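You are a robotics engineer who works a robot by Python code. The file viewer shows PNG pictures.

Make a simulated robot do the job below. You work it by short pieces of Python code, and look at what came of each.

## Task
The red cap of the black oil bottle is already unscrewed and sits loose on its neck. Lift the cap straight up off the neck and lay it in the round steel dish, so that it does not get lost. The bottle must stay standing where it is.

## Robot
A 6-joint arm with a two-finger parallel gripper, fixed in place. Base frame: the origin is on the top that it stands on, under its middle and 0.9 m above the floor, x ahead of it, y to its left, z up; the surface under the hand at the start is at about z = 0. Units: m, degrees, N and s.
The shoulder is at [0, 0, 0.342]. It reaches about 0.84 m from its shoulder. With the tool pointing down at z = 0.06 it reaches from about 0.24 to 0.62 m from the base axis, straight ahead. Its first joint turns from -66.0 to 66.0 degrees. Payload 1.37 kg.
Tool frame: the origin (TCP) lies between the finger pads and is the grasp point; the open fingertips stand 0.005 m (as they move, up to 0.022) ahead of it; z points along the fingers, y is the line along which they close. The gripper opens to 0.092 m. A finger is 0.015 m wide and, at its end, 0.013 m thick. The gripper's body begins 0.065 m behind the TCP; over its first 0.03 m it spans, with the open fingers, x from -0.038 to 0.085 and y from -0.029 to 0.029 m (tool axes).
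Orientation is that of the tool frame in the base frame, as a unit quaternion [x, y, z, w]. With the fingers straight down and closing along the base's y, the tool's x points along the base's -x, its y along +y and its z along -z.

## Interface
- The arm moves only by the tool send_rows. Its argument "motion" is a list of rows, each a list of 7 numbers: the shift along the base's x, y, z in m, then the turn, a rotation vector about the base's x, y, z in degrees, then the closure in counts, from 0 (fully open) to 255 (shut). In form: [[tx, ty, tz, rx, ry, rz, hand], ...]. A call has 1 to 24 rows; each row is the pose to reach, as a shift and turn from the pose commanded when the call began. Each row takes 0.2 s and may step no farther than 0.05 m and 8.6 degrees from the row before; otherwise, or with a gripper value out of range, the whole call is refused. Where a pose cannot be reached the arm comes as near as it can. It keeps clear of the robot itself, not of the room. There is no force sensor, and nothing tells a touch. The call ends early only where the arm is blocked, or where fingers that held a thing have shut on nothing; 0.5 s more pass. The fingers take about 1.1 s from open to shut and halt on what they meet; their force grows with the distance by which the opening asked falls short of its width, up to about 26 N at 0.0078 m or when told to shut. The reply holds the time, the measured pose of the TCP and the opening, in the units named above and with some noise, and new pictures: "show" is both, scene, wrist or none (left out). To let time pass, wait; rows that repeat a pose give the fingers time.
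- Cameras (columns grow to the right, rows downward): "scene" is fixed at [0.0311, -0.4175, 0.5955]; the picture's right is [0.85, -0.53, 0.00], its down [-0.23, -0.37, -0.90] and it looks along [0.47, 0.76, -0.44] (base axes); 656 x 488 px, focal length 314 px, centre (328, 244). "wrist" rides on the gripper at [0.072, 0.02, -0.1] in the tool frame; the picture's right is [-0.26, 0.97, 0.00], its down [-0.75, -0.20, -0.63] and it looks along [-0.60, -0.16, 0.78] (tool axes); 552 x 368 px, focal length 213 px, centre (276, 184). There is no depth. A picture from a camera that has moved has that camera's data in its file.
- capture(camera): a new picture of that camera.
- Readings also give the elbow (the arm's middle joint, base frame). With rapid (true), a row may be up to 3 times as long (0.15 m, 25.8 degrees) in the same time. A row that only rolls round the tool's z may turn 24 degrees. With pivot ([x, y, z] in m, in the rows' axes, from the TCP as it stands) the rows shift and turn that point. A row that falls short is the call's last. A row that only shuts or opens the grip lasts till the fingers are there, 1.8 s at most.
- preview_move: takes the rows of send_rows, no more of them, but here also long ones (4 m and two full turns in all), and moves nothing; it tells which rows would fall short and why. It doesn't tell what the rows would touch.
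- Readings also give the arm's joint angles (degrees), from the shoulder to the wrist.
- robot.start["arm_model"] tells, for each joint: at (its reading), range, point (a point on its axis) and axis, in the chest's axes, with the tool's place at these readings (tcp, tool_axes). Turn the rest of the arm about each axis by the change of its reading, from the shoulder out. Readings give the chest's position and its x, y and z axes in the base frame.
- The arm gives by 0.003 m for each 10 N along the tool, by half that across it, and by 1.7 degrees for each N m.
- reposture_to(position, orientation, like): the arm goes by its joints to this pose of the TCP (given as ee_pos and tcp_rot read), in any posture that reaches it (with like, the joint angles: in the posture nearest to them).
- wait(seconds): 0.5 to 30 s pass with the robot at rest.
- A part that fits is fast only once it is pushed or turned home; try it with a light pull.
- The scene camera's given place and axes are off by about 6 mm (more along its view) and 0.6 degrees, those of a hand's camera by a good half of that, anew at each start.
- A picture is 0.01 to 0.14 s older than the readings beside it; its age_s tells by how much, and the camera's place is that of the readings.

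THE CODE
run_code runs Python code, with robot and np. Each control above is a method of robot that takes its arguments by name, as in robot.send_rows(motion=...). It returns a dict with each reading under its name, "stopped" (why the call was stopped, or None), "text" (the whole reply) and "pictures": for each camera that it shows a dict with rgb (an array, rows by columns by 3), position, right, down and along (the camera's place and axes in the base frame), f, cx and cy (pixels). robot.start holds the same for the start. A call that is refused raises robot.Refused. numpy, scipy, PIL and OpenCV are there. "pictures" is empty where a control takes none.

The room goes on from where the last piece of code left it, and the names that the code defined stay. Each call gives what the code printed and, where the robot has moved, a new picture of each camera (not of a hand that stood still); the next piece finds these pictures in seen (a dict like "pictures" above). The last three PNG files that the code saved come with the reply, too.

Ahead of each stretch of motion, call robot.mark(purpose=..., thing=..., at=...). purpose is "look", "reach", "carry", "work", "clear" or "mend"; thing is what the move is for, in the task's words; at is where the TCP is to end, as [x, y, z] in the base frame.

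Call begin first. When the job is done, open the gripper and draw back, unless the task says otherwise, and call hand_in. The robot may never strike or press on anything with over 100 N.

Request:
begin()

```text
The code runs in /workdir/runs/start0.
clock: 0.0
ee_pos: [0.2765, 0.2337, 0.4498]
tcp_rot: [0.0, 1.0, 0.002, -0.003]
gripper_width: 0.0921
joint angles: [-40.1, 8.5, 0.0, 97.4, 0.2, 74.0, 40.0]
elbow: [0.0647, 0.0536, 0.6928]
chest position: [0.0006, -0.0, 0.3411]
chest axes: [[1.0, -0.0002, 0.0], [0.0002, 1.0, 0.0], [0.0, 0.0, 1.0]]
at 0 s; pictures: scene, wrist
```

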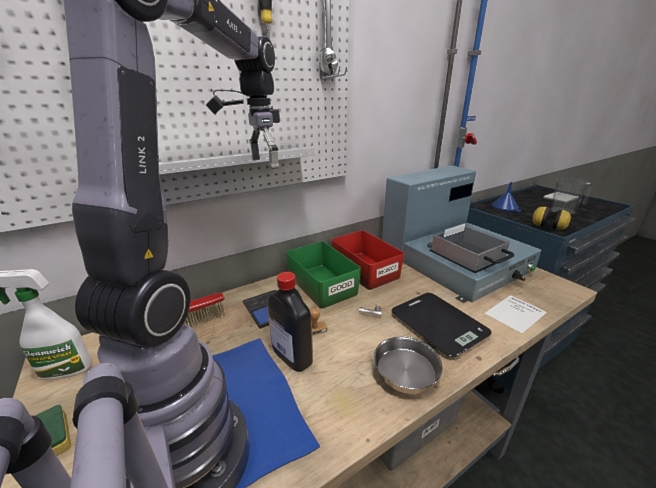

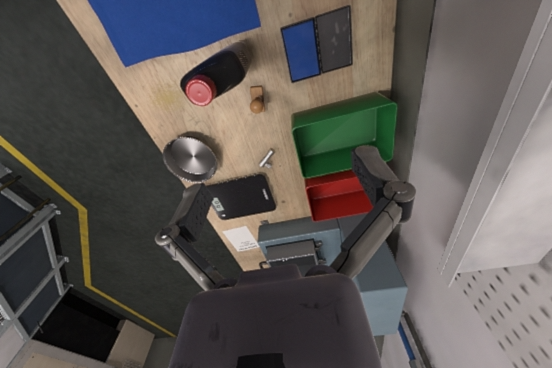

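```python
from PIL import Image
import cv2
s=robot.start
print(s.keys())
for k,p in s['pictures'].items():
    print(k,{a:b for a,b in p.items() if a!='rgb'})
print(s['arm_model'])
def crop(p,box,sc,name):
    im=Image.fromarray(p['rgb']).crop(box)
    im=im.resize((im.width*sc,im.height*sc),Image.BICUBIC); im.save(name)
crop(s['pictures']['scene'],(250,255,330,385),8,'a.png')
crop(s['pictures']['wrist'],(150,30,270,200),6,'b.png')
crop(s['pictures']['scene'],(360,320,460,410),8,'c.png')
```

```text
dict_keys(['stopped', 'text', 'clock', 'ee_pos', 'tcp_rot', 'gripper_width', 'joint angles', 'elbow', 'chest position', 'chest axes', 'pictures', 'arm_model'])
scene {'position': array([ 0.0311, -0.4175,  0.5955]), 'right': array([ 0.8494, -0.5277,  0.    ]), 'down': array([-0.2311, -0.372 , -0.899 ]), 'along': array([ 0.4744,  0.7637, -0.4379]), 'f': 314.0, 'cx': 328.0, 'cy': 244.0, 'age_s': 0.033}
wrist {'position': array([0.2051, 0.2542, 0.5498]), 'right': array([0.2616, 0.9651, 0.0016]), 'down': array([ 0.7537, -0.2053,  0.6244]), 'along': array([ 0.6029, -0.1621, -0.7811]), 'f': 213.1, 'cx': 276.0, 'cy': 184.0, 'age_s': 0.034}
{'at': [-40.06, 8.54, 0.0, 97.45, 0.19, 73.97, 39.98], 'range': [[-64.0, 64.0], [-84.0, 118.0], [0.0, 0.0], [2.0, 147.0], [-164.0, 164.0], [-115.0, 115.0], [-172.0, 172.0]], 'point': [[0.0, 0.0, -0.122], [0.0, 0.0, 0.0], [0.0122, 0.0103, 0.1063], [0.0638, 0.0536, 0.3499], [0.1365, 0.1148, 0.3544], [0.2774, 0.2333, 0.3017], [0.2773, 0.2335, 0.2337]], 'axis': [[0.0, 0.0, -1.0], [-0.6436, 0.7654, 0.0], [0.0, 0.0, 0.0], [-0.6436, 0.7654, 0.0], [0.7358, 0.6187, -0.2754], [-0.6429, 0.7659, 0.0031], [-0.0014, 0.0029, -1.0]], 'slides': [False, False, False, False, False, False, False], 'tcp': [0.2771, 0.2338, 0.1077], 'tool_axes': [[-1.0, -0.0005, 0.0014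], [-0.0005, 1.0, 0.0029], [-0.0014, 0.0029, -1.0]]}
at 0 s; pictures: a.png, b.png, c.png
```

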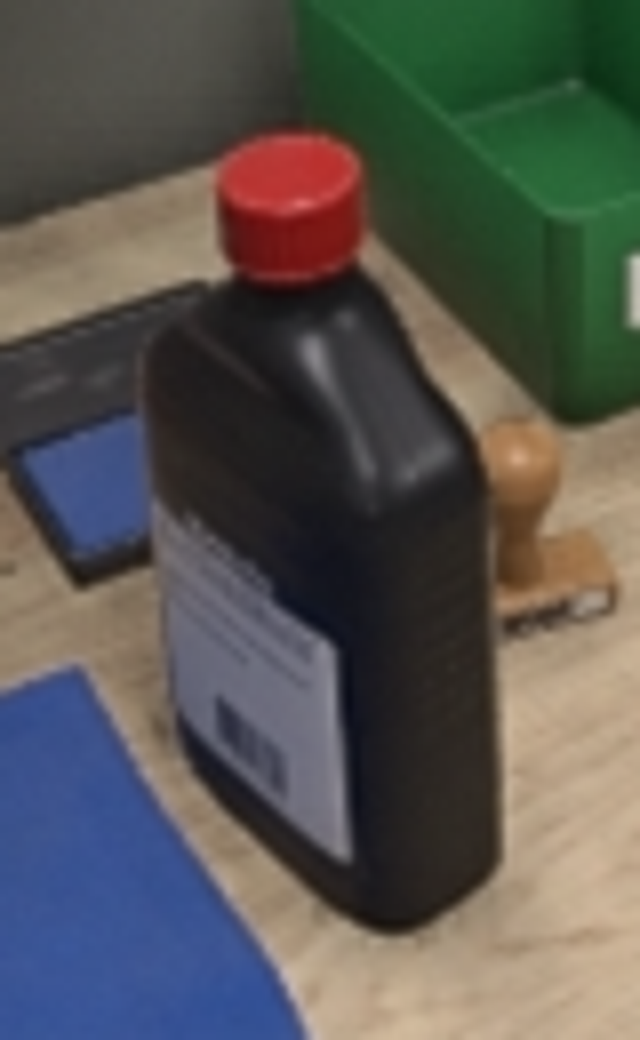

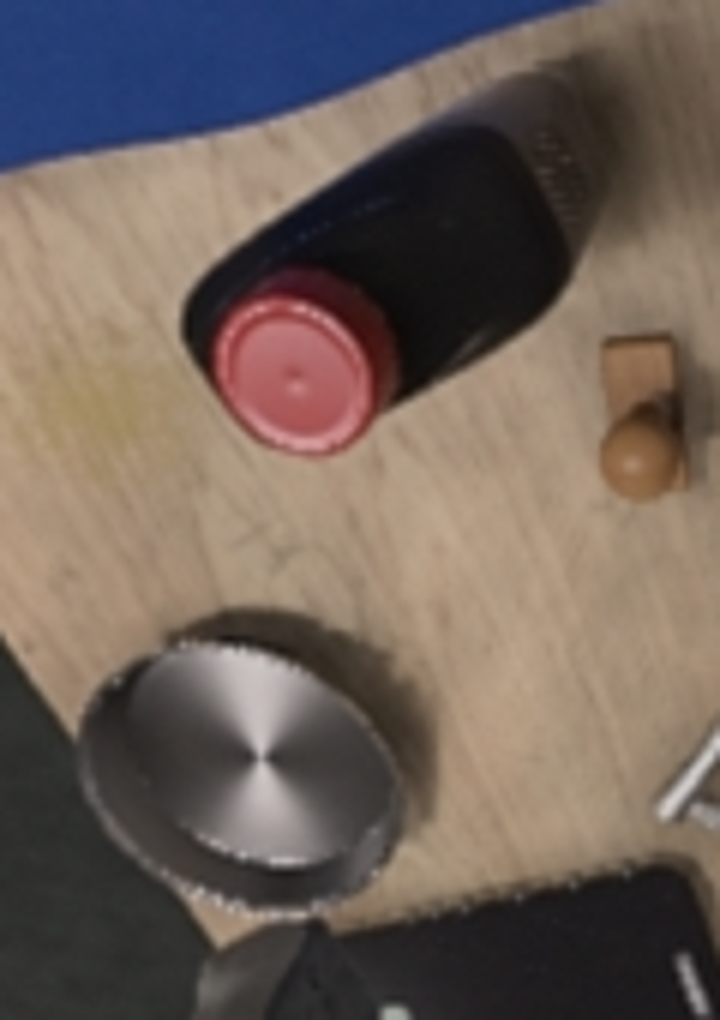

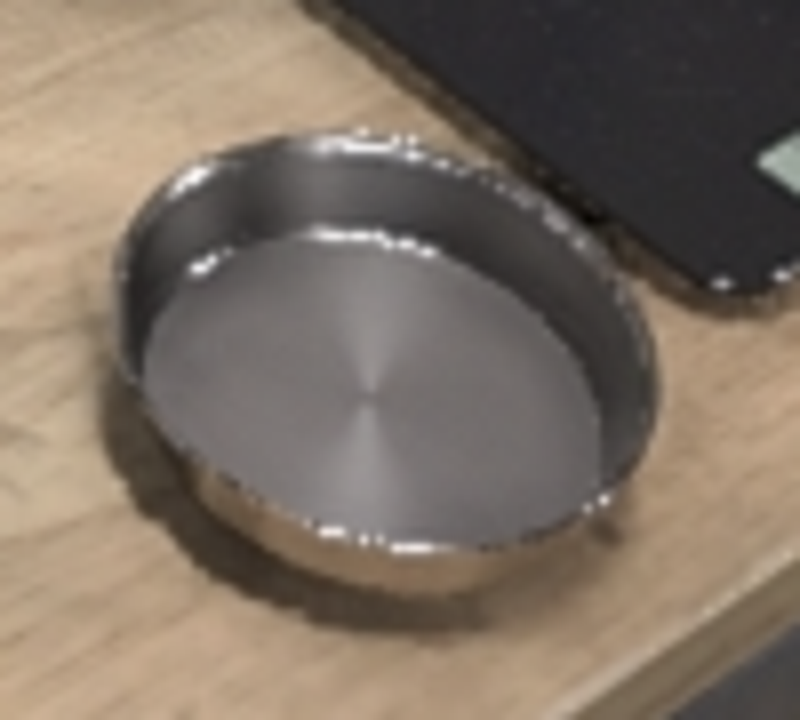

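```python
S0=s['pictures']['scene'];W0=s['pictures']['wrist']
def ray(p,u,v):
    d=p['along']+p['right']*(u-p['cx'])/p['f']+p['down']*(v-p['cy'])/p['f']
    return np.array(p['position']),d/np.linalg.norm(d)
def tri(*rs):
    A=np.zeros((3,3));b=np.zeros(3)
    for o,d in rs:
        M=np.eye(3)-np.outer(d,d);A+=M;b+=M@o
    x=np.linalg.solve(A,b)
    return x,[np.linalg.norm(np.cross(x-o,d)) for o,d in rs]
def onz(p,u,v,z):
    o,d=ray(p,u,v);return o+d*(z-o[2])/d[2]
def proj(p,x):
    d=np.array(x)-p['position'];z=d@p['along']
    return np.stack([p['cx']+p['f']*(d@p['right'])/z,p['cy']+p['f']*(d@p['down'])/z],-1)
np.set_printoptions(precision=4,suppress=True)
cap=tri(ray(S0,250+289/8,255+172/8),ray(W0,150+295/6,30+378/6));print(cap)
dish=tri(ray(S0,360+369/8,320+397/8),ray(W0,150+261/6,30+759/6));print(dish)
print('stamp',tri(ray(S0,250+521/8,255+458/8),ray(W0,150+640/6,30+460/6)))
z=cap[0][2]
for uv in [(217,190),(362,160),(289,133),(289,212)]: print(onz(S0,250+uv[0]/8,255+uv[1]/8,z))
for uv in [(215,365),(376,390),(285,295),(305,457)]: print(onz(W0,150+uv[0]/6,30+uv[1]/6,z))
for z in [0.0,0.003]:
  print(onz(S0,360+369/8,320+397/8,z),onz(W0,150+261/6,30+759/6,z))
for uv in [(118,300),(660,390),(350,135),(420,550)]: print(onz(S0,360+uv[0]/8,320+uv[1]/8,0.03))
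for uv in [(185,765),(390,935),(500,870)]: print(onz(S0,250+uv[0]/8,255+uv[1]/8,0))
```

```text
(array([0.2616, 0.1264, 0.2325]), [np.float64(2.92082323250201e-06), np.float64(2.920823232575893e-06)])
(array([ 0.4605, -0.0646,  0.0128]), [np.float64(0.0033245583402560963), np.float64(0.0033245583402561163)])
stamp (array([0.3535, 0.1698, 0.0673]), [np.float64(0.0020563347124375503), np.float64(0.0020563347124374232)])
[0.2413 0.1283 0.2325]
[0.2813 0.1215 0.2325]
[0.2704 0.1451 0.2325]
[0.2531 0.1081 0.2325]
[0.254  0.1096 0.2325]
[0.2691 0.1437 0.2325]
[0.2447 0.1328 0.2325]
[0.279  0.1199 0.2325]
[ 0.4741 -0.0564  0.    ] [ 0.4629 -0.0705  0.    ]
[ 0.4718 -0.0583  0.003 ] [ 0.4615 -0.0687  0.003 ]
[ 0.4146 -0.0093  0.03  ]
[ 0.5235 -0.1163  0.03  ]
[0.522  0.0054 0.03  ]
[ 0.4268 -0.1188  0.03  ]
[0.2294 0.1671 0.    ]
[0.2542 0.0723 0.    ]
[0.2937 0.0767 0.    ]
at 0 s; pictures: none, as the robot has not moved
```

```python
def ease(n):
    t=np.arange(1,n+1)/n
    return t*t*(3-2*t)
def line(d,n,g0,g1,r=(0,0,0)):
    return [[*(np.array(d)*e).tolist(),*(np.array(r)*e).tolist(),float(round(g0+(g1-g0)*e))] for e in ease(n)]
tgt=np.array([0.2616,0.1264,0.29])
d=tgt-np.array(s['ee_pos'])
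rows=line(d,9,0,60)
pv=robot.preview_move(motion=rows+[[d[0],d[1],d[2]-0.07,0,0,0,60],[d[0],d[1],d[2],0,0,0,60],[0.463-0.2765,-0.066-0.2337,0.15-0.45,0,0,0,60],[0.463-0.2765,-0.066-0.2337,0.02-0.45,0,0,0,60]])
print(pv['text'])
```

```text
every row is in reach
at 0 s; pictures: scene, wrist
```

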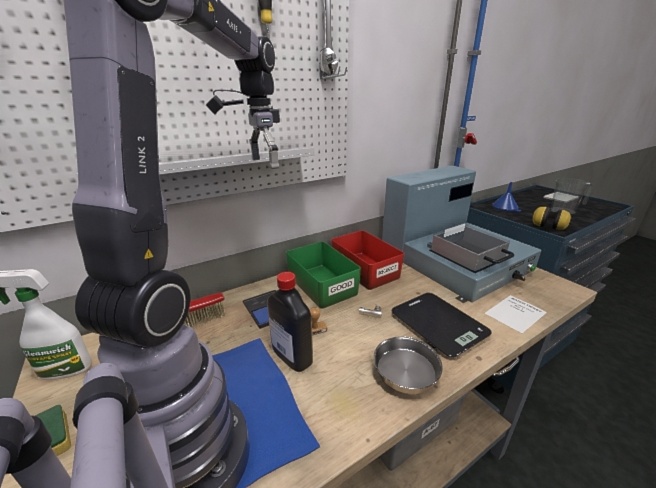

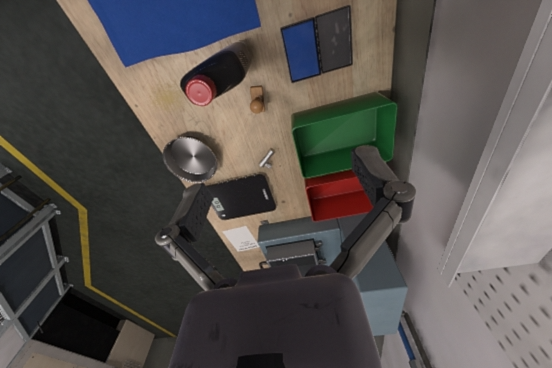

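```python
tgt=np.array([0.2616,0.1264,0.28])
d=tgt-np.array(s['ee_pos'])
robot.mark(purpose="reach",thing="red cap of the oil bottle",at=[0.2616,0.1264,0.23])
r1=robot.send_rows(motion=line(d,9,0,60),show="both")
print(r1['text'])
S1=r1['pictures']['scene'];W1=r1['pictures']['wrist']
print({a:b for a,b in W1.items() if a!='rgb'})
print(proj(W1,cap[0]))
crop(S1,(240,190,340,310),8,'a.png')
crop(W1,(150,60,410,260),4,'b.png')
```

```text
clock: 2.5
ee_pos: [0.2618, 0.1268, 0.281]
tcp_rot: [0.0, 1.0, 0.001, 0.001]
gripper_width: 0.0699
joint angles: [-25.6, 11.7, 0.0, 133.0, 0.0, 35.2, 25.5]
elbow: [0.0924, 0.0442, 0.685]
joints allow a turn about the tool's z of: [140.0, -190.0]
chest position: [0.0006, -0.0, 0.3411]
chest axes: [[1.0, 0.0, 0.0], [0.0, 1.0, 0.0], [0.0, 0.0, 1.0]]
{'position': array([0.1893, 0.146 , 0.381 ]), 'right': array([0.2615, 0.9651, 0.0012]), 'down': array([ 0.7515, -0.2044,  0.6272]), 'along': array([ 0.6056, -0.1632, -0.7788]), 'f': 213.1, 'cx': 276.0, 'cy': 184.0, 'age_s': 0.019}
[275.7127 138.4522]
at 2 s; pictures: scene, wrist, a.png, b.png
```

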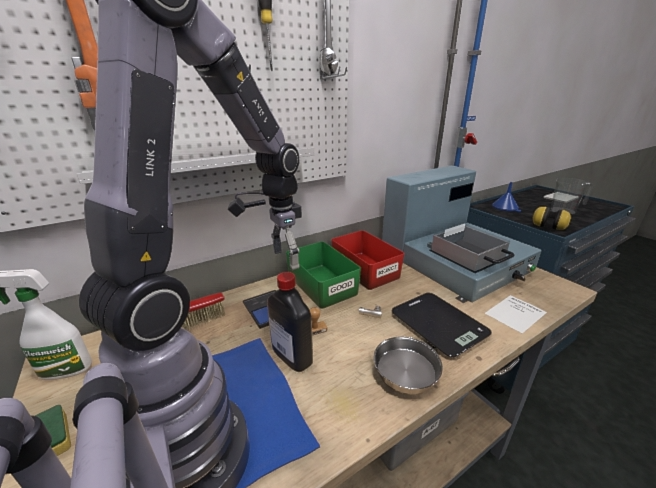

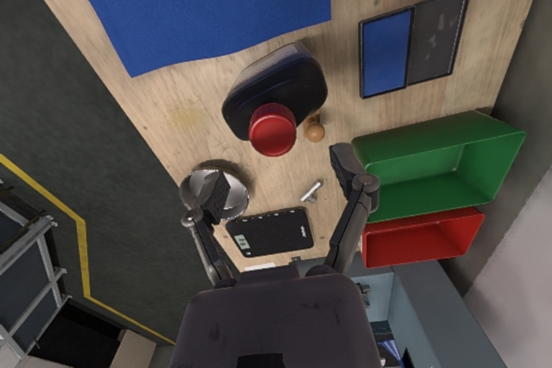

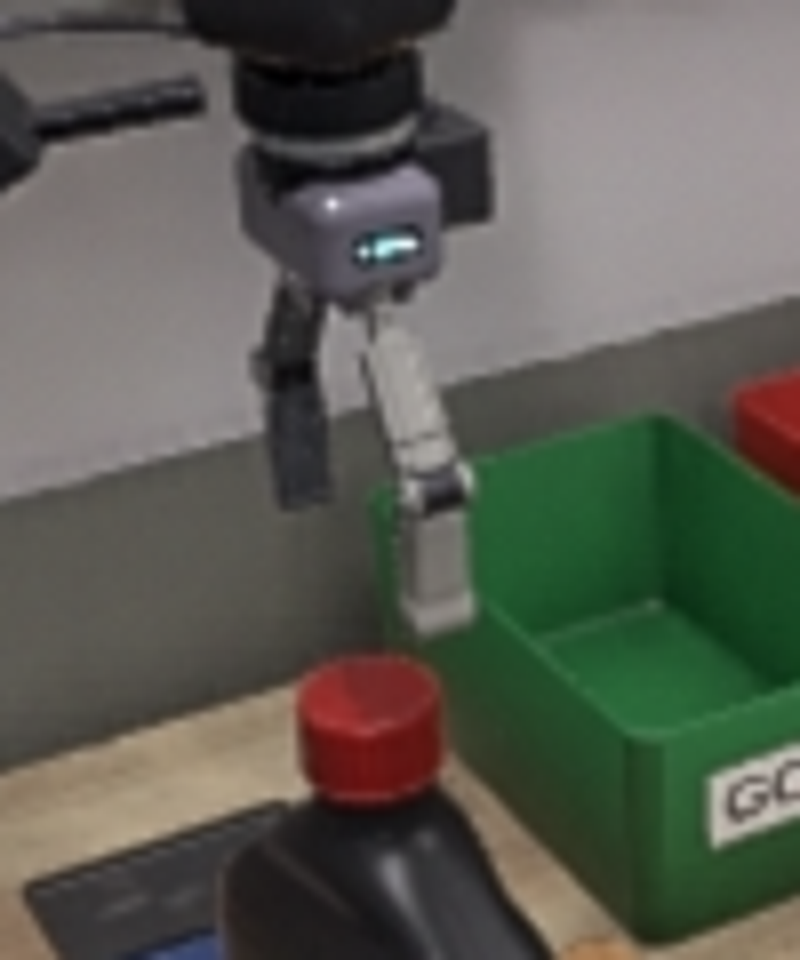

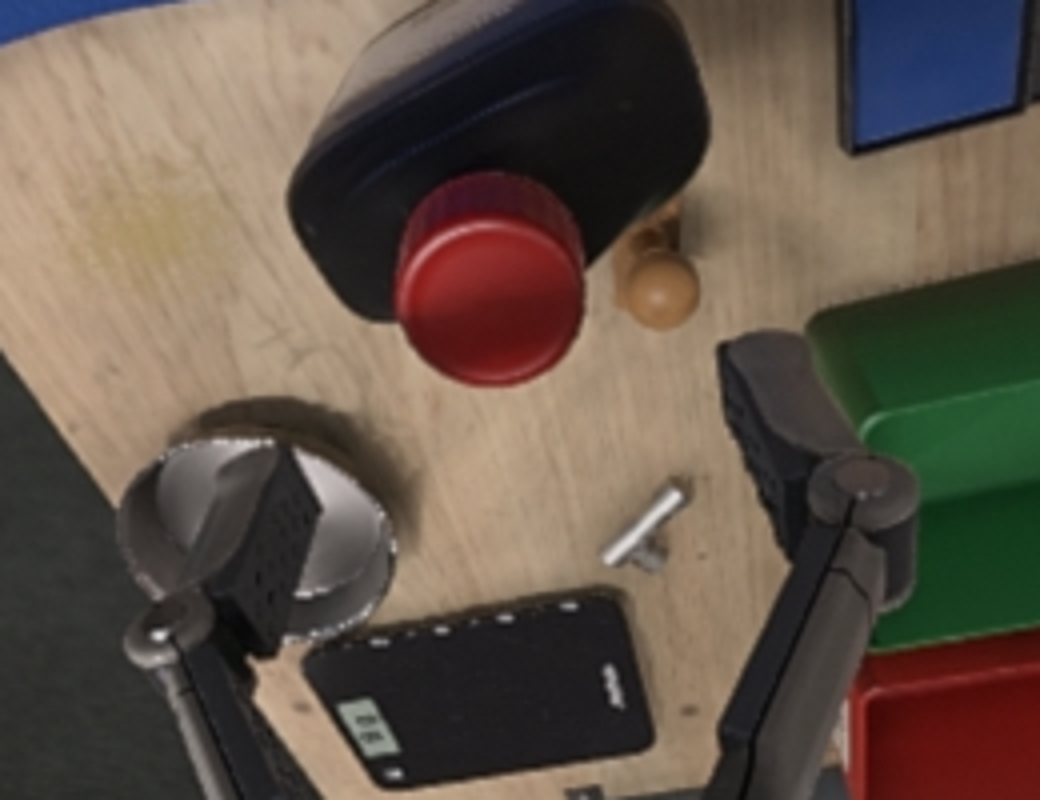

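```python
from scipy.optimize import least_squares
from scipy.spatial import ConvexHull
from scipy.spatial.transform import Rotation as Rot
def redcontour(p,c,rad,sc=8):
    u,v=proj(p,c).round().astype(int)
    sub=p['rgb'][v-rad:v+rad,u-rad:u+rad].astype(np.float32)
    sub=cv2.resize(sub,None,fx=sc,fy=sc,interpolation=cv2.INTER_CUBIC)
    R,G,B=sub[...,0],sub[...,1],sub[...,2]
    m=((R>1.75*G)&(R-G>22)&(G-B<14)).astype(np.uint8)
    cs,_=cv2.findContours(m,cv2.RETR_EXTERNAL,cv2.CHAIN_APPROX_NONE)
    c_=max(cs,key=cv2.contourArea)[:,0,:]
    vis=sub.clip(0,255).astype(np.uint8).copy();cv2.drawContours(vis,[c_],-1,(0,255,0),1)
    return (c_+0.5)/sc+[u-rad,v-rad],vis
def sil(p,x):
    a=np.linspace(0,2*np.pi,90,endpoint=False)
    P=np.concatenate([np.stack([x[0]+x[3]*np.cos(a),x[1]+x[3]*np.sin(a),np.full_like(a,z)],1) for z in (x[2],x[2]-x[4])])
    return proj(p,P)
def res(x,data):
    out=[]
    for p,c,w in data:
        h=ConvexHull(sil(p,x)).equations
        cc=c[np.linspace(0,len(c)-1,80).astype(int)]
        out.append(w*(cc@h[:,:2].T+h[:,2]).max(1))
    return np.concatenate(out)
cW1,v1=redcontour(W1,cap[0],42);cW0,v0=redcontour(W0,cap[0],24);cS,vs=redcontour(S0,cap[0],20)
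Image.fromarray(v1).save('a.png')
x0=[*cap[0],0.0195,0.024]
for name,data in [('W0W1',[(W0,cW0,1),(W1,cW1,1)]),('W1S',[(S0,cS,1),(W1,cW1,1)]),('all',[(S0,cS,1),(W1,cW1,1),(W0,cW0,1)])]:
    f=least_squares(res,x0,args=(data,),x_scale=0.01,loss='soft_l1');print(name,f.x,np.std(f.fun))
# fingertips
tcp=np.array(r1['ee_pos'])
for dz in [0.005,0.01,0.015,0.02]:
    print(dz,'wrist',[ (proj(W1,tcp+[sx*0.0075,sy*0.035,-dz])-[150,60])*4 for sy in(-1,1) for sx in (-1,1)])
    print(dz,'scene',[ (proj(S1,tcp+[sx*0.0075,sy*0.035,-dz])-[240,190])*8 for sy in(-1,1) for sx in (-1,1)])
crop(W1,(180,150,260,230),10,'b.png');crop(W1,(310,130,390,210),10,'c.png')
```

```text
W0W1 [0.261  0.1238 0.2274 0.0187 0.0202] 1.3460848676126274
W1S [0.2596 0.1241 0.2322 0.0182 0.0232] 0.8823094358935741
all [0.26   0.1244 0.2314 0.0181 0.0233] 1.3024476349636707
0.005 wrist [array([271.6132, 457.1124]), array([310.8355, 528.7462]), array([734.9319, 350.4959]), array([744.6915, 436.1285])]
0.005 scene [array([390.7902, 614.9998]), array([444.1381, 599.4089]), array([280.3264, 505.7222]), array([330.7024, 492.4482])]
0.01 wrist [array([278.3343, 438.2765]), array([316.0612, 509.156 ]), array([727.5465, 333.2931]), array([737.5273, 417.5787])]
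0.01 scene [array([391.867 , 632.1009]), array([445.0216, 616.3741]), array([281.6702, 521.8456]), array([331.8743, 508.4488])]
0.015 wrist [array([284.6754, 420.5054]), array([321.0097, 490.6047]), array([720.6164, 317.1508]), array([730.775 , 400.0957])]
0.015 scene [array([392.9364, 649.0848]), array([445.8992, 633.2244]), array([283.0055, 537.867 ]), array([333.0389, 524.3493])]
0.02 wrist [array([290.668 , 403.7112]), array([325.7026, 473.0119]), array([714.1007, 301.9737]), array([724.4002, 383.5899])]
0.02 scene [array([393.9986, 665.9528]), array([446.7708, 649.9608]), array([284.3324, 553.7874]), array([334.1963, 540.1505])]
at 2 s; pictures: a.png, b.png, c.png
```

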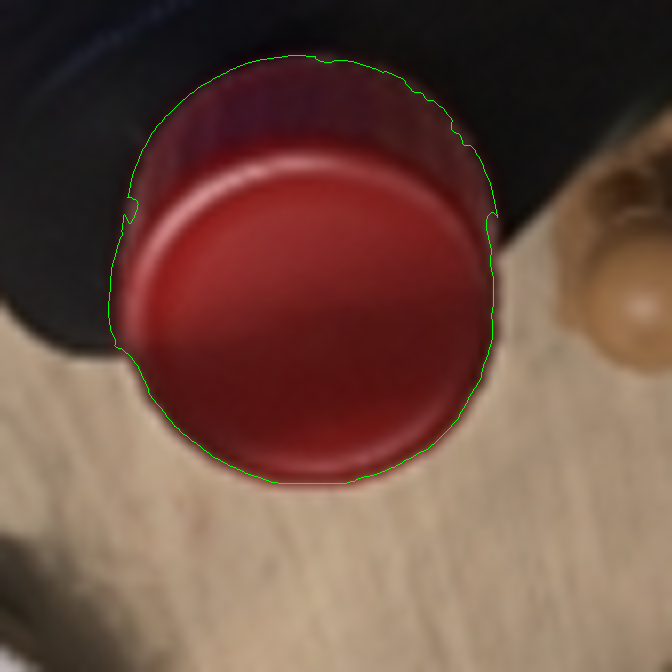

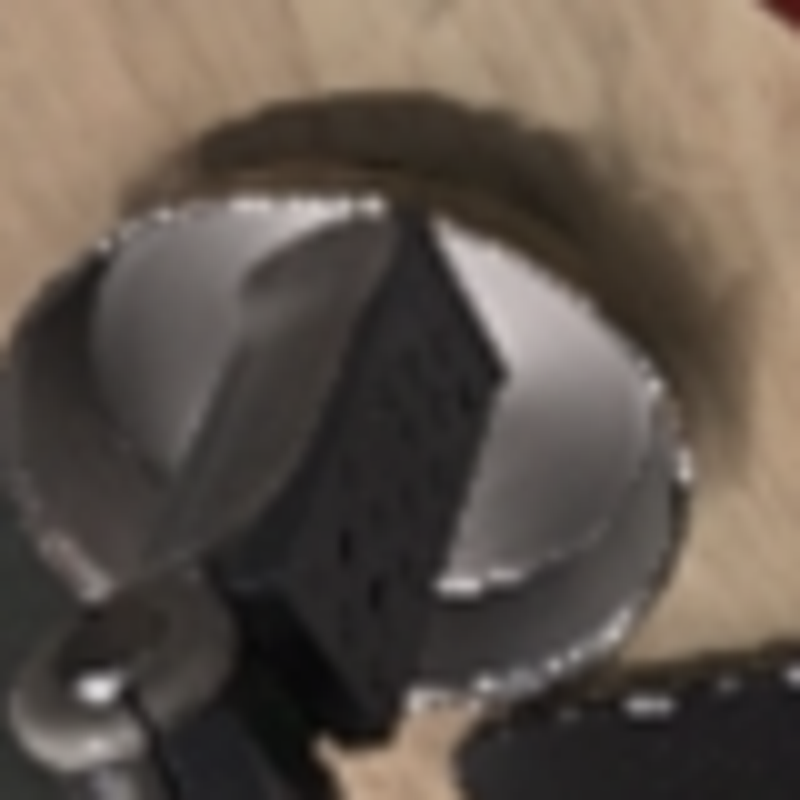

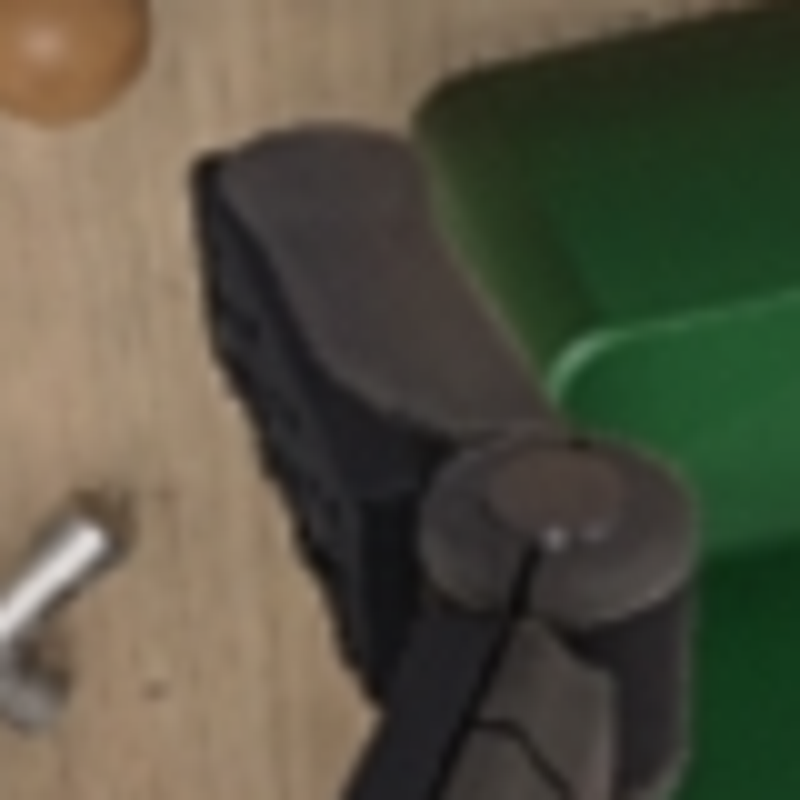

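```python
crop(W0,(150,165,230,245),10,'a.png');crop(W0,(335,130,415,210),10,'b.png');crop(S0,(235,115,295,175),14,'c.png')
t0=np.array(s['ee_pos']);R0=Rot.from_quat(s['tcp_rot'])
for sy in(-1,1):
  for sx in (1,-1):
    P=t0+R0.apply([sx*0.0075,sy*0.046,0.005]);print(sy,sx,proj(W0,P),(proj(S0,P)-[235,115])*14)
```

```text
-1 1 [198.7766 177.7372] [497.4894 815.1105]
-1 -1 [209.7357 195.2026] [592.767  803.0894]
1 1 [351.4968 142.7053] [276.7124 699.191 ]
1 -1 [352.679  164.8366] [364.8917 689.4976]
at 2 s; pictures: a.png, b.png, c.png
```

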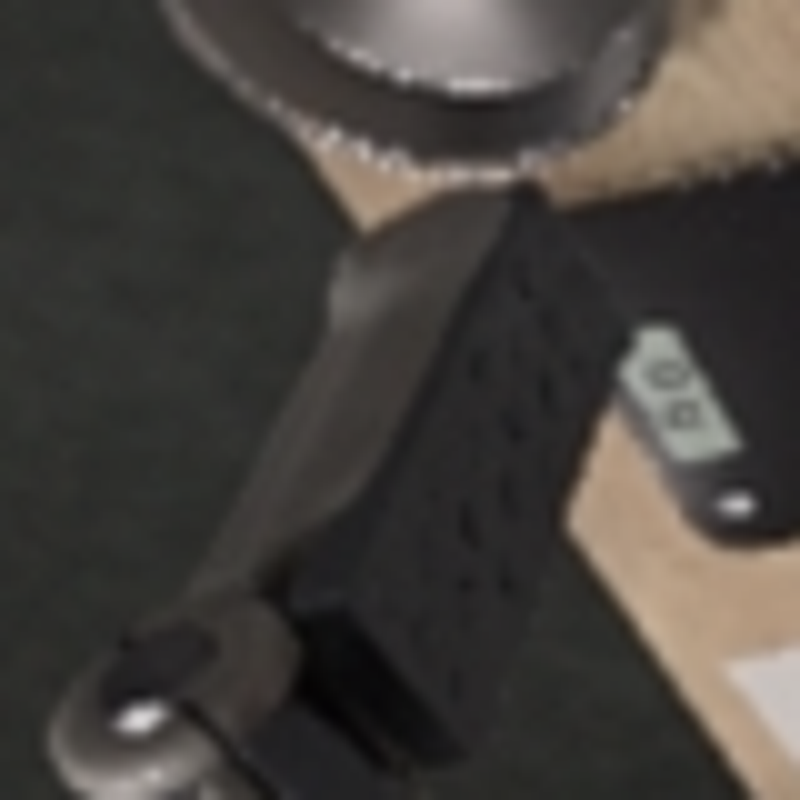

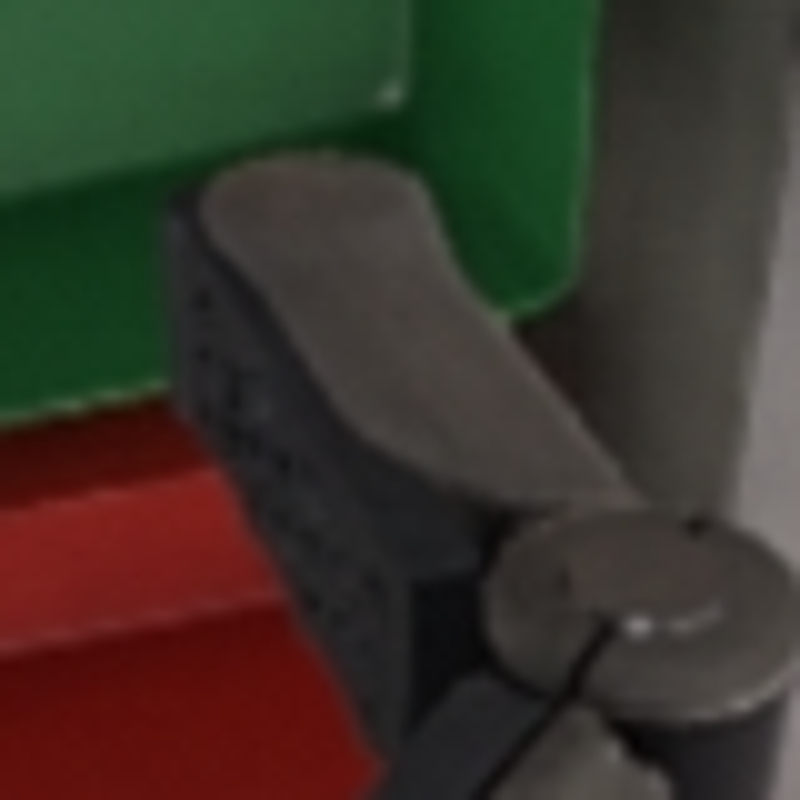

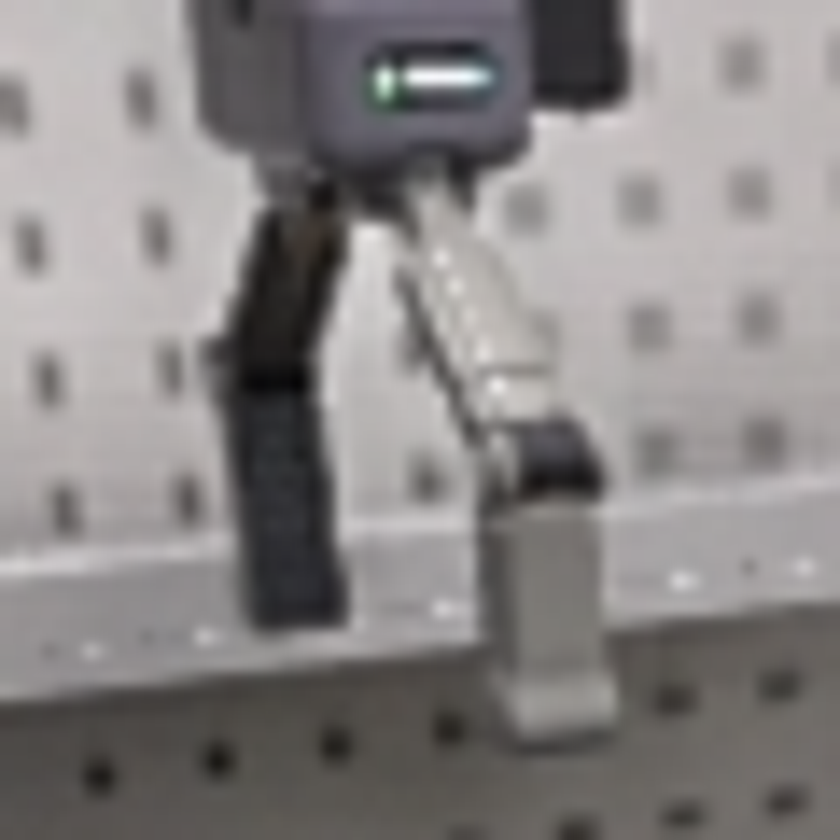

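```python
def adj(p,e):
    B=np.stack([p['right'],p['down'],p['along']],1)
    B2=B@Rot.from_rotvec(e[3:]).as_matrix()
    q=dict(p);q['position']=np.array(p['position'])+B@e[:3];q['right'],q['down'],q['along']=B2.T
    return q
def tip(r,sx,sy,dz,w=None):
    w=r['gripper_width'] if w is None else w
    return np.array(r['ee_pos'])+Rot.from_quat(r['tcp_rot']).apply([sx*0.0073,sy*w/2,dz])
def BA(x):
    es,ew,c,dz1,D,St,dz0=x[:6],x[6:12],x[12:17],x[17],x[18:21],x[21:24],x[24]
    S=adj(S0,es);A=adj(W0,ew);B=adj(W1,ew)
    o=[es[:3]/np.array([.004,.004,.007]),es[3:]/np.radians(.45),ew[:3]/np.array([.0025,.0025,.004]),ew[3:]/np.radians(.3),[(dz0-0.005)/0.0007],[(D[2]-0.002)/0.002]]
    for (sx,sy),uv in {(1,-1):(203.5,183),(-1,-1):(213.5,199.5),(1,1):(351.5,150),(-1,1):(352.3,170)}.items(): o.append((proj(A,tip(s,sx,sy,dz0))-uv)/0.8)
    for (sx,sy),uv in {(1,-1):(222.3,170.8),(-1,-1):(230.8,187.5),(1,1):(329.3,146),(-1,1):(331.5,165)}.items(): o.append((proj(B,tip(r1,sx,sy,dz1))-uv)/0.8)
    for (sx,sy),uv in {(1,1):(255,633),(-1,1):(347,625)}.items(): o.append((proj(S,tip(s,sx,sy,dz0))-(np.array(uv)/14+[235,115]))/0.5)
    for (sx,sy),uv in {(1,1):(279,511),(-1,1):(331,500)}.items(): o.append((proj(S,tip(r1,sx,sy,dz1))-(np.array(uv)/8+[240,190]))/0.5)
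    o.append(res(c,[(S,cS,.35),(B,cW1,.35)]))
    o.append((proj(A,c[:3])-[150+295/6,30+378/6])/0.5);o.append((proj(S,c[:3])-[250+289/8,255+172/8])/0.5)
    o.append((proj(S,D)-[360+369/8,320+397/8])/.5);o.append((proj(A,D)-[150+261/6,30+759/6])/.5)
    o.append((proj(S,St)-[250+521/8,255+458/8])/.6);o.append((proj(A,St)-[150+640/6,30+460/6])/.6);o.append((proj(B,St)-[150+662/4,60+290/4])/.6)
    return np.concatenate([np.ravel(a) for a in o])
x0=np.r_[np.zeros(12),0.26,0.124,0.23,0.0185,0.023,0.012,0.463,-0.066,0.002,0.3535,0.17,0.067,0.005]
f=least_squares(BA,x0,x_scale=0.005)
sd=np.sqrt(np.diag(np.linalg.inv(f.jac.T@f.jac)))
X=f.x
print('es',X[:6],'\new',X[6:12],'\ncap',X[12:17],sd[12:17],'\ndz',X[17],X[24],'\ndish',X[18:21],sd[18:21],f.cost)
print(f.fun[:38],f.fun[-14:])
```

```text
es [-0.0003  0.001   0.0049 -0.0124 -0.0001  0.0102] 
ew [-0.001  -0.0034 -0.0035 -0.002   0.0018  0.0024] 
cap [0.2589 0.1238 0.2248 0.0191 0.0239] [0.0007 0.0004 0.0013 0.0004 0.0018] 
dz 0.015034419630128037 0.004989545584898625 
dish [ 0.4582 -0.0672  0.003 ] [0.0021 0.0019 0.0018] 20.337950102385285
[-0.0739  0.2587  0.7044 -1.5752 -0.0087  1.2942 -0.3828 -1.3548 -0.87
 -0.3762  0.3492  0.449  -0.0149  0.5211 -1.9809  0.334  -1.6594 -0.0044
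 -1.0941 -0.4471 -0.6199  0.1234  1.8747 -0.3256  1.8787 -0.7706  0.6277
 -0.1862  0.936   0.1417  0.4021  0.6082 -0.3665  0.2789  0.9998 -0.853
  0.2155 -1.5535] [-0.3621 -0.014  -0.3661  0.3665  0.0418  0.302   0.3252 -0.0386 -0.6721
  0.4126  0.1723 -0.0229 -0.0714  0.4895]
at 2 s; pictures: none, as the robot has not moved
```

```python
es,ew,C,D=X[:6],X[6:12],X[12:17],X[18:21]
g=np.array([C[0],C[1],0.228])
robot.mark(purpose="reach",thing="red cap of the oil bottle",at=g.tolist())
r2=robot.send_rows(motion=line(g-np.array([0.2617,0.1267,0.2807]),5,60,100),show="both")
print(r2['text'])
S2=adj(r2['pictures']['scene'],es);W2=adj(r2['pictures']['wrist'],ew)
def overlay(p,box,sc,name,pts):
    im=np.array(Image.fromarray(p['rgb']).crop(box).resize(((box[2]-box[0])*sc,(box[3]-box[1])*sc),Image.BICUBIC))
    for u,v in pts: cv2.circle(im,(int((u-box[0])*sc),int((v-box[1])*sc)),1,(0,255,0),-1)
    Image.fromarray(im).save(name)
overlay(S2,(245,230,335,320),9,'a.png',sil(S2,C));overlay(W2,(190,100,370,240),5,'b.png',sil(W2,C))
```

```text
clock: 3.7
ee_pos: [0.2593, 0.1259, 0.2276]
tcp_rot: [0.0, 1.0, 0.001, 0.001]
gripper_width: 0.0572
joint angles: [-25.6, 19.7, 0.0, 137.3, 0.0, 22.9, 25.5]
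elbow: [0.1374, 0.0657, 0.67]
joints allow a turn about the tool's z of: [140.0, -190.0]
chest position: [0.0006, -0.0, 0.3411]
chest axes: [[1.0, 0.0, 0.0], [0.0, 1.0, 0.0], [0.0, 0.0, 1.0]]
at 4 s; pictures: scene, wrist, a.png, b.png
```

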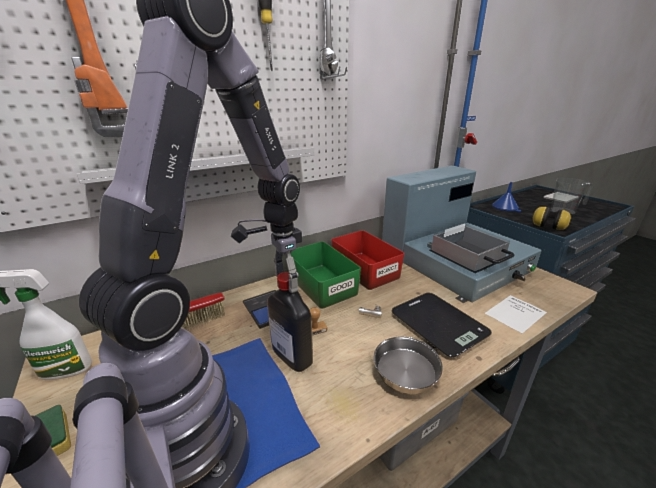

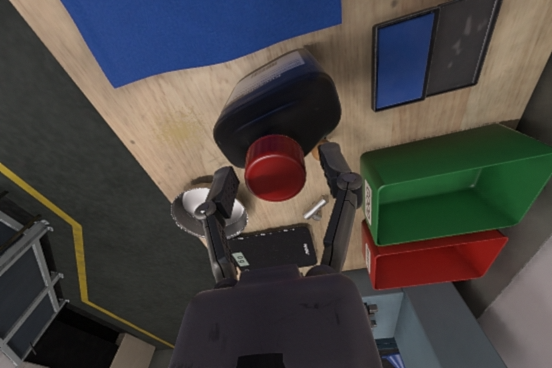

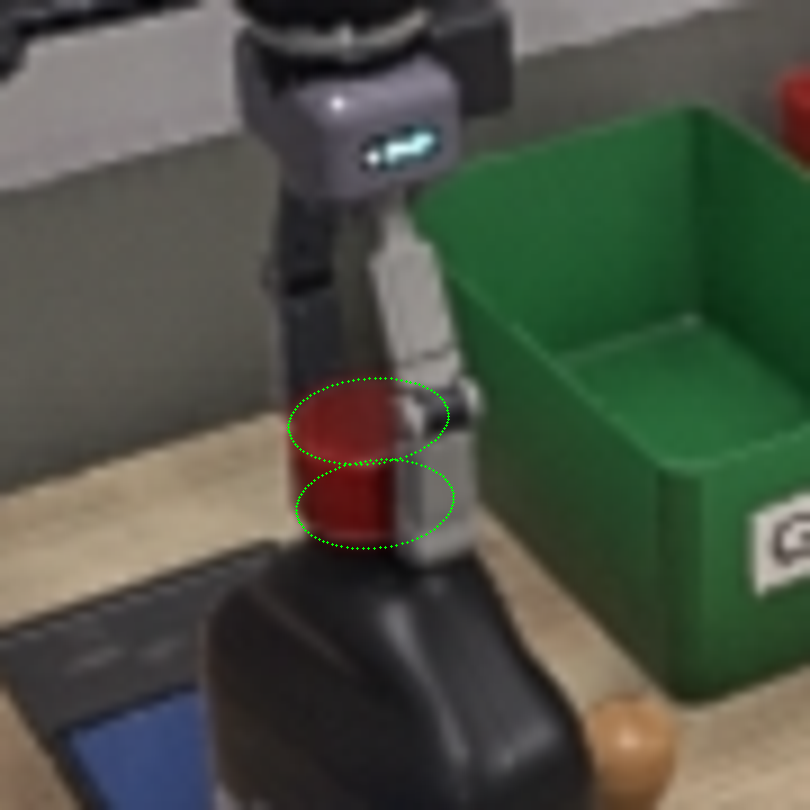

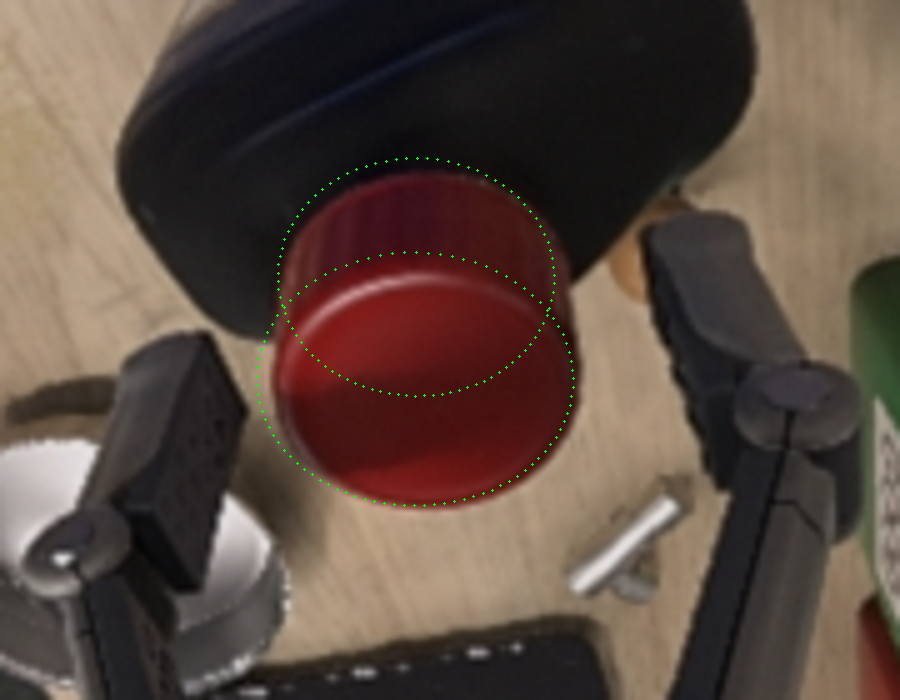

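```python
ps=[robot.capture(camera="wrist") for i in range(5)]
print([p.get('ee_pos') for p in ps])
pos=np.mean([p['pictures']['wrist']['position'] for p in ps],0);print(pos,r2['pictures']['wrist']['position'])
Wr=dict(ps[-1]['pictures']['wrist']);Wr['position']=pos;W2=adj(Wr,ew)
cW2,v=redcontour(W2,C[:3]-[0,0,0.01],46)
f2=least_squares(res,C,args=([(adj(S0,es),cS,1),(adj(W1,ew),cW1,1),(W2,cW2,1)],),x_scale=0.01,loss='soft_l1');print(f2.x)
for z in (0.21,0.208):
  T=np.array([onz(W2,190+u/5,100+v/5,z) for u,v in [(210,333),(249,412),(641,229),(651,320)]]);print(T,T.mean(0))
```

```text
[None, None, None, None, None]
[0.1886 0.1453 0.3272] [0.1886 0.1453 0.3272]
[0.2594 0.1245 0.2246 0.0189 0.0232]
[[0.2531 0.097  0.21  ]
 [0.267  0.0971 0.21  ]
 [0.2528 0.1545 0.21  ]
 [0.2666 0.1539 0.21  ]] [0.2599 0.1256 0.21  ]
[[0.2543 0.0962 0.208 ]
 [0.2684 0.0963 0.208 ]
 [0.254  0.1547 0.208 ]
 [0.2681 0.154  0.208 ]] [0.2612 0.1253 0.208 ]
at 4 s; pictures: none, as the robot has not moved
```

```python
r3=robot.send_rows(motion=[[0,0,0,0,0,0,172]])
print(r3['text'])
if 0.033<r3['gripper_width']<0.042:
    robot.mark(purpose="carry",thing="red cap, straight up off the neck",at=[g[0],g[1],0.278])
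    r4=robot.send_rows(motion=line([0,0,0.05],6,172,172),show="both")
    print(r4['text'])
    S4=adj(r4['pictures']['scene'],es);W4=adj(r4['pictures']['wrist'],ew)
    C4=f2.x+[0,0,0.05,0,0]
    overlay(S4,(240,215,340,380),6,'a.png',[]);overlay(W4,(190,60,370,240),5,'b.png',sil(W4,C4))
```

```text
clock: 4.7
ee_pos: [0.2593, 0.1256, 0.2277]
tcp_rot: [0.0, 1.0, 0.0, 0.001]
gripper_width: 0.0388
joint angles: [-25.5, 19.7, 0.0, 137.3, 0.0, 22.9, 25.6]
elbow: [0.1375, 0.0658, 0.6693]
joints allow a turn about the tool's z of: [140.0, -190.0]
chest position: [0.0006, -0.0, 0.3411]
chest axes: [[1.0, 0.0, 0.0], [0.0, 1.0, 0.0], [0.0, 0.0, 1.0]]
clock: 6.3
ee_pos: [0.259, 0.1244, 0.2783]
tcp_rot: [0.0, 1.0, 0.0, 0.001]
gripper_width: 0.0388
joint angles: [-25.6, 11.9, 0.0, 133.8, 0.0, 34.2, 25.6]
elbow: [0.0924, 0.0443, 0.6873]
joints allow a turn about the tool's z of: [140.0, -190.0]
chest position: [0.0006, -0.0, 0.3411]
chest axes: [[1.0, 0.0, 0.0], [0.0, 1.0, 0.0], [0.0, 0.0, 1.0]]
at 6 s; pictures: scene, wrist, a.png, b.png
```

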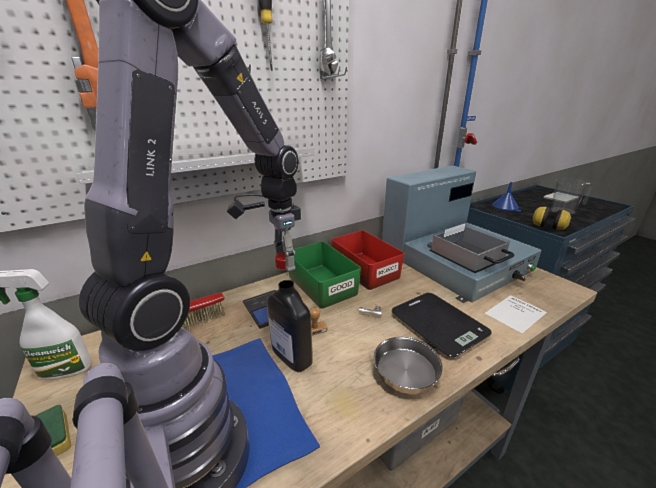

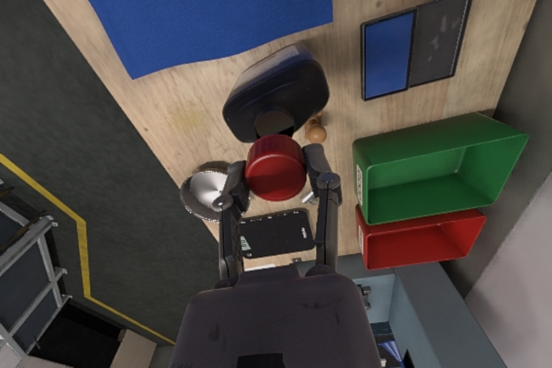

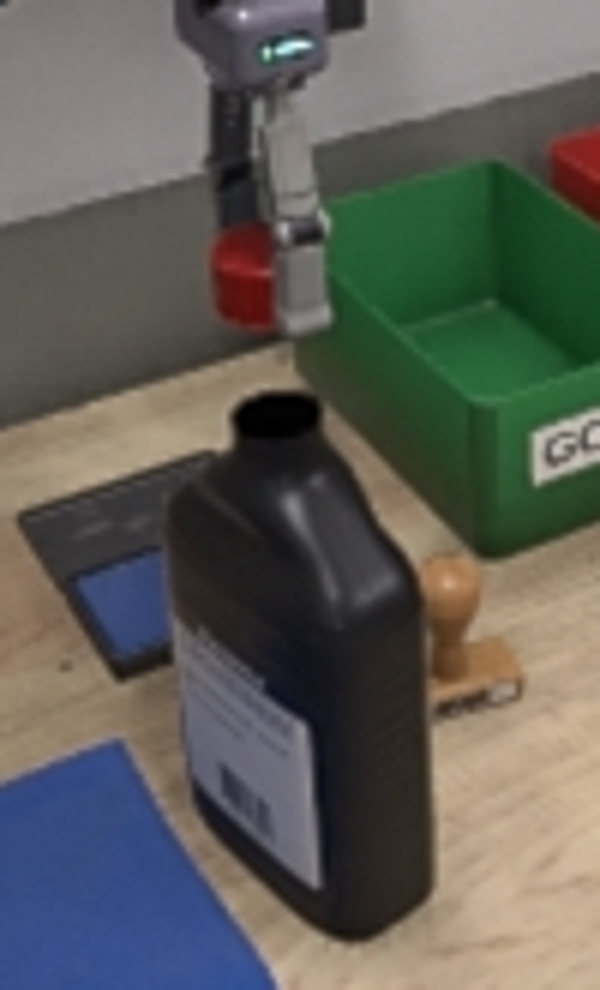

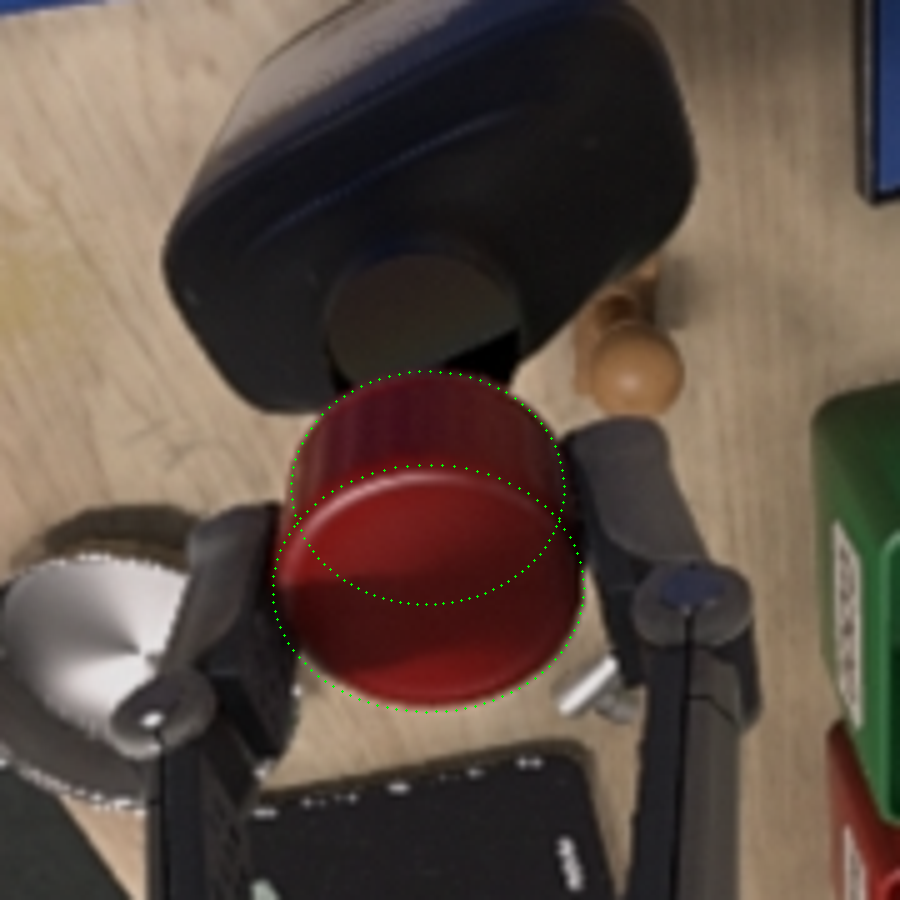

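```python
print(tri(ray(W4,190+139/5,60+655/5),ray(adj(S0,es),360+369/8,320+397/8),ray(adj(W0,ew),150+261/6,30+759/6)))
P0=np.array([g[0],g[1],0.278]);P3=np.array([0.458,-0.067,0.07]);P1=np.array([0.39,0.0,0.285]);P2=np.array([0.458,-0.067,0.22])
def bez(t): return (1-t)**3*P0+3*(1-t)**2*t*P1+3*(1-t)*t*t*P2+t**3*P3
rows=[[*(bez(t)-P0).tolist(),0,0,0,172] for t in ease(15)]
print(np.linalg.norm(np.diff(np.array(rows)[:,:3],axis=0),axis=1))
robot.mark(purpose="carry",thing="red cap to the round steel dish",at=[0.458,-0.067,0.03])
r5=robot.send_rows(motion=rows,show="both");print(r5['text'])
S5=adj(r5['pictures']['scene'],es);W5=adj(r5['pictures']['wrist'],ew)
C5=f2.x+[*(P3-g),0,0]
overlay(S5,(360,300,460,410),8,'a.png',sil(S5,C5));overlay(W5,(160,20,400,240),4,'b.png',list(sil(W5,C5))+[proj(W5,D)])
```

```text
(array([ 0.4579, -0.0671,  0.0036]), [np.float64(0.00022554970003010058), np.float64(0.0001005402583638977), np.float64(0.00022431738291717643)])
[0.0188 0.0278 0.0336 0.0365 0.037  0.036  0.0345 0.0331 0.0319 0.0304
 0.0277 0.0229 0.0156 0.0057]
clock: 9.6
ee_pos: [0.4588, -0.0658, 0.0694]
tcp_rot: [0.0, 1.0, 0.0, 0.001]
gripper_width: 0.0388
joint angles: [8.3, 57.7, 0.0, 97.7, 0.1, 24.5, -8.4]
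elbow: [0.3154, -0.0478, 0.5085]
joints allow a turn about the tool's z of: [180.0, -160.0]
chest position: [0.0006, -0.0, 0.3411]
chest axes: [[1.0, 0.0, 0.0], [0.0, 1.0, 0.0], [0.0, 0.0, 1.0]]
at 10 s; pictures: scene, wrist, a.png, b.png
```

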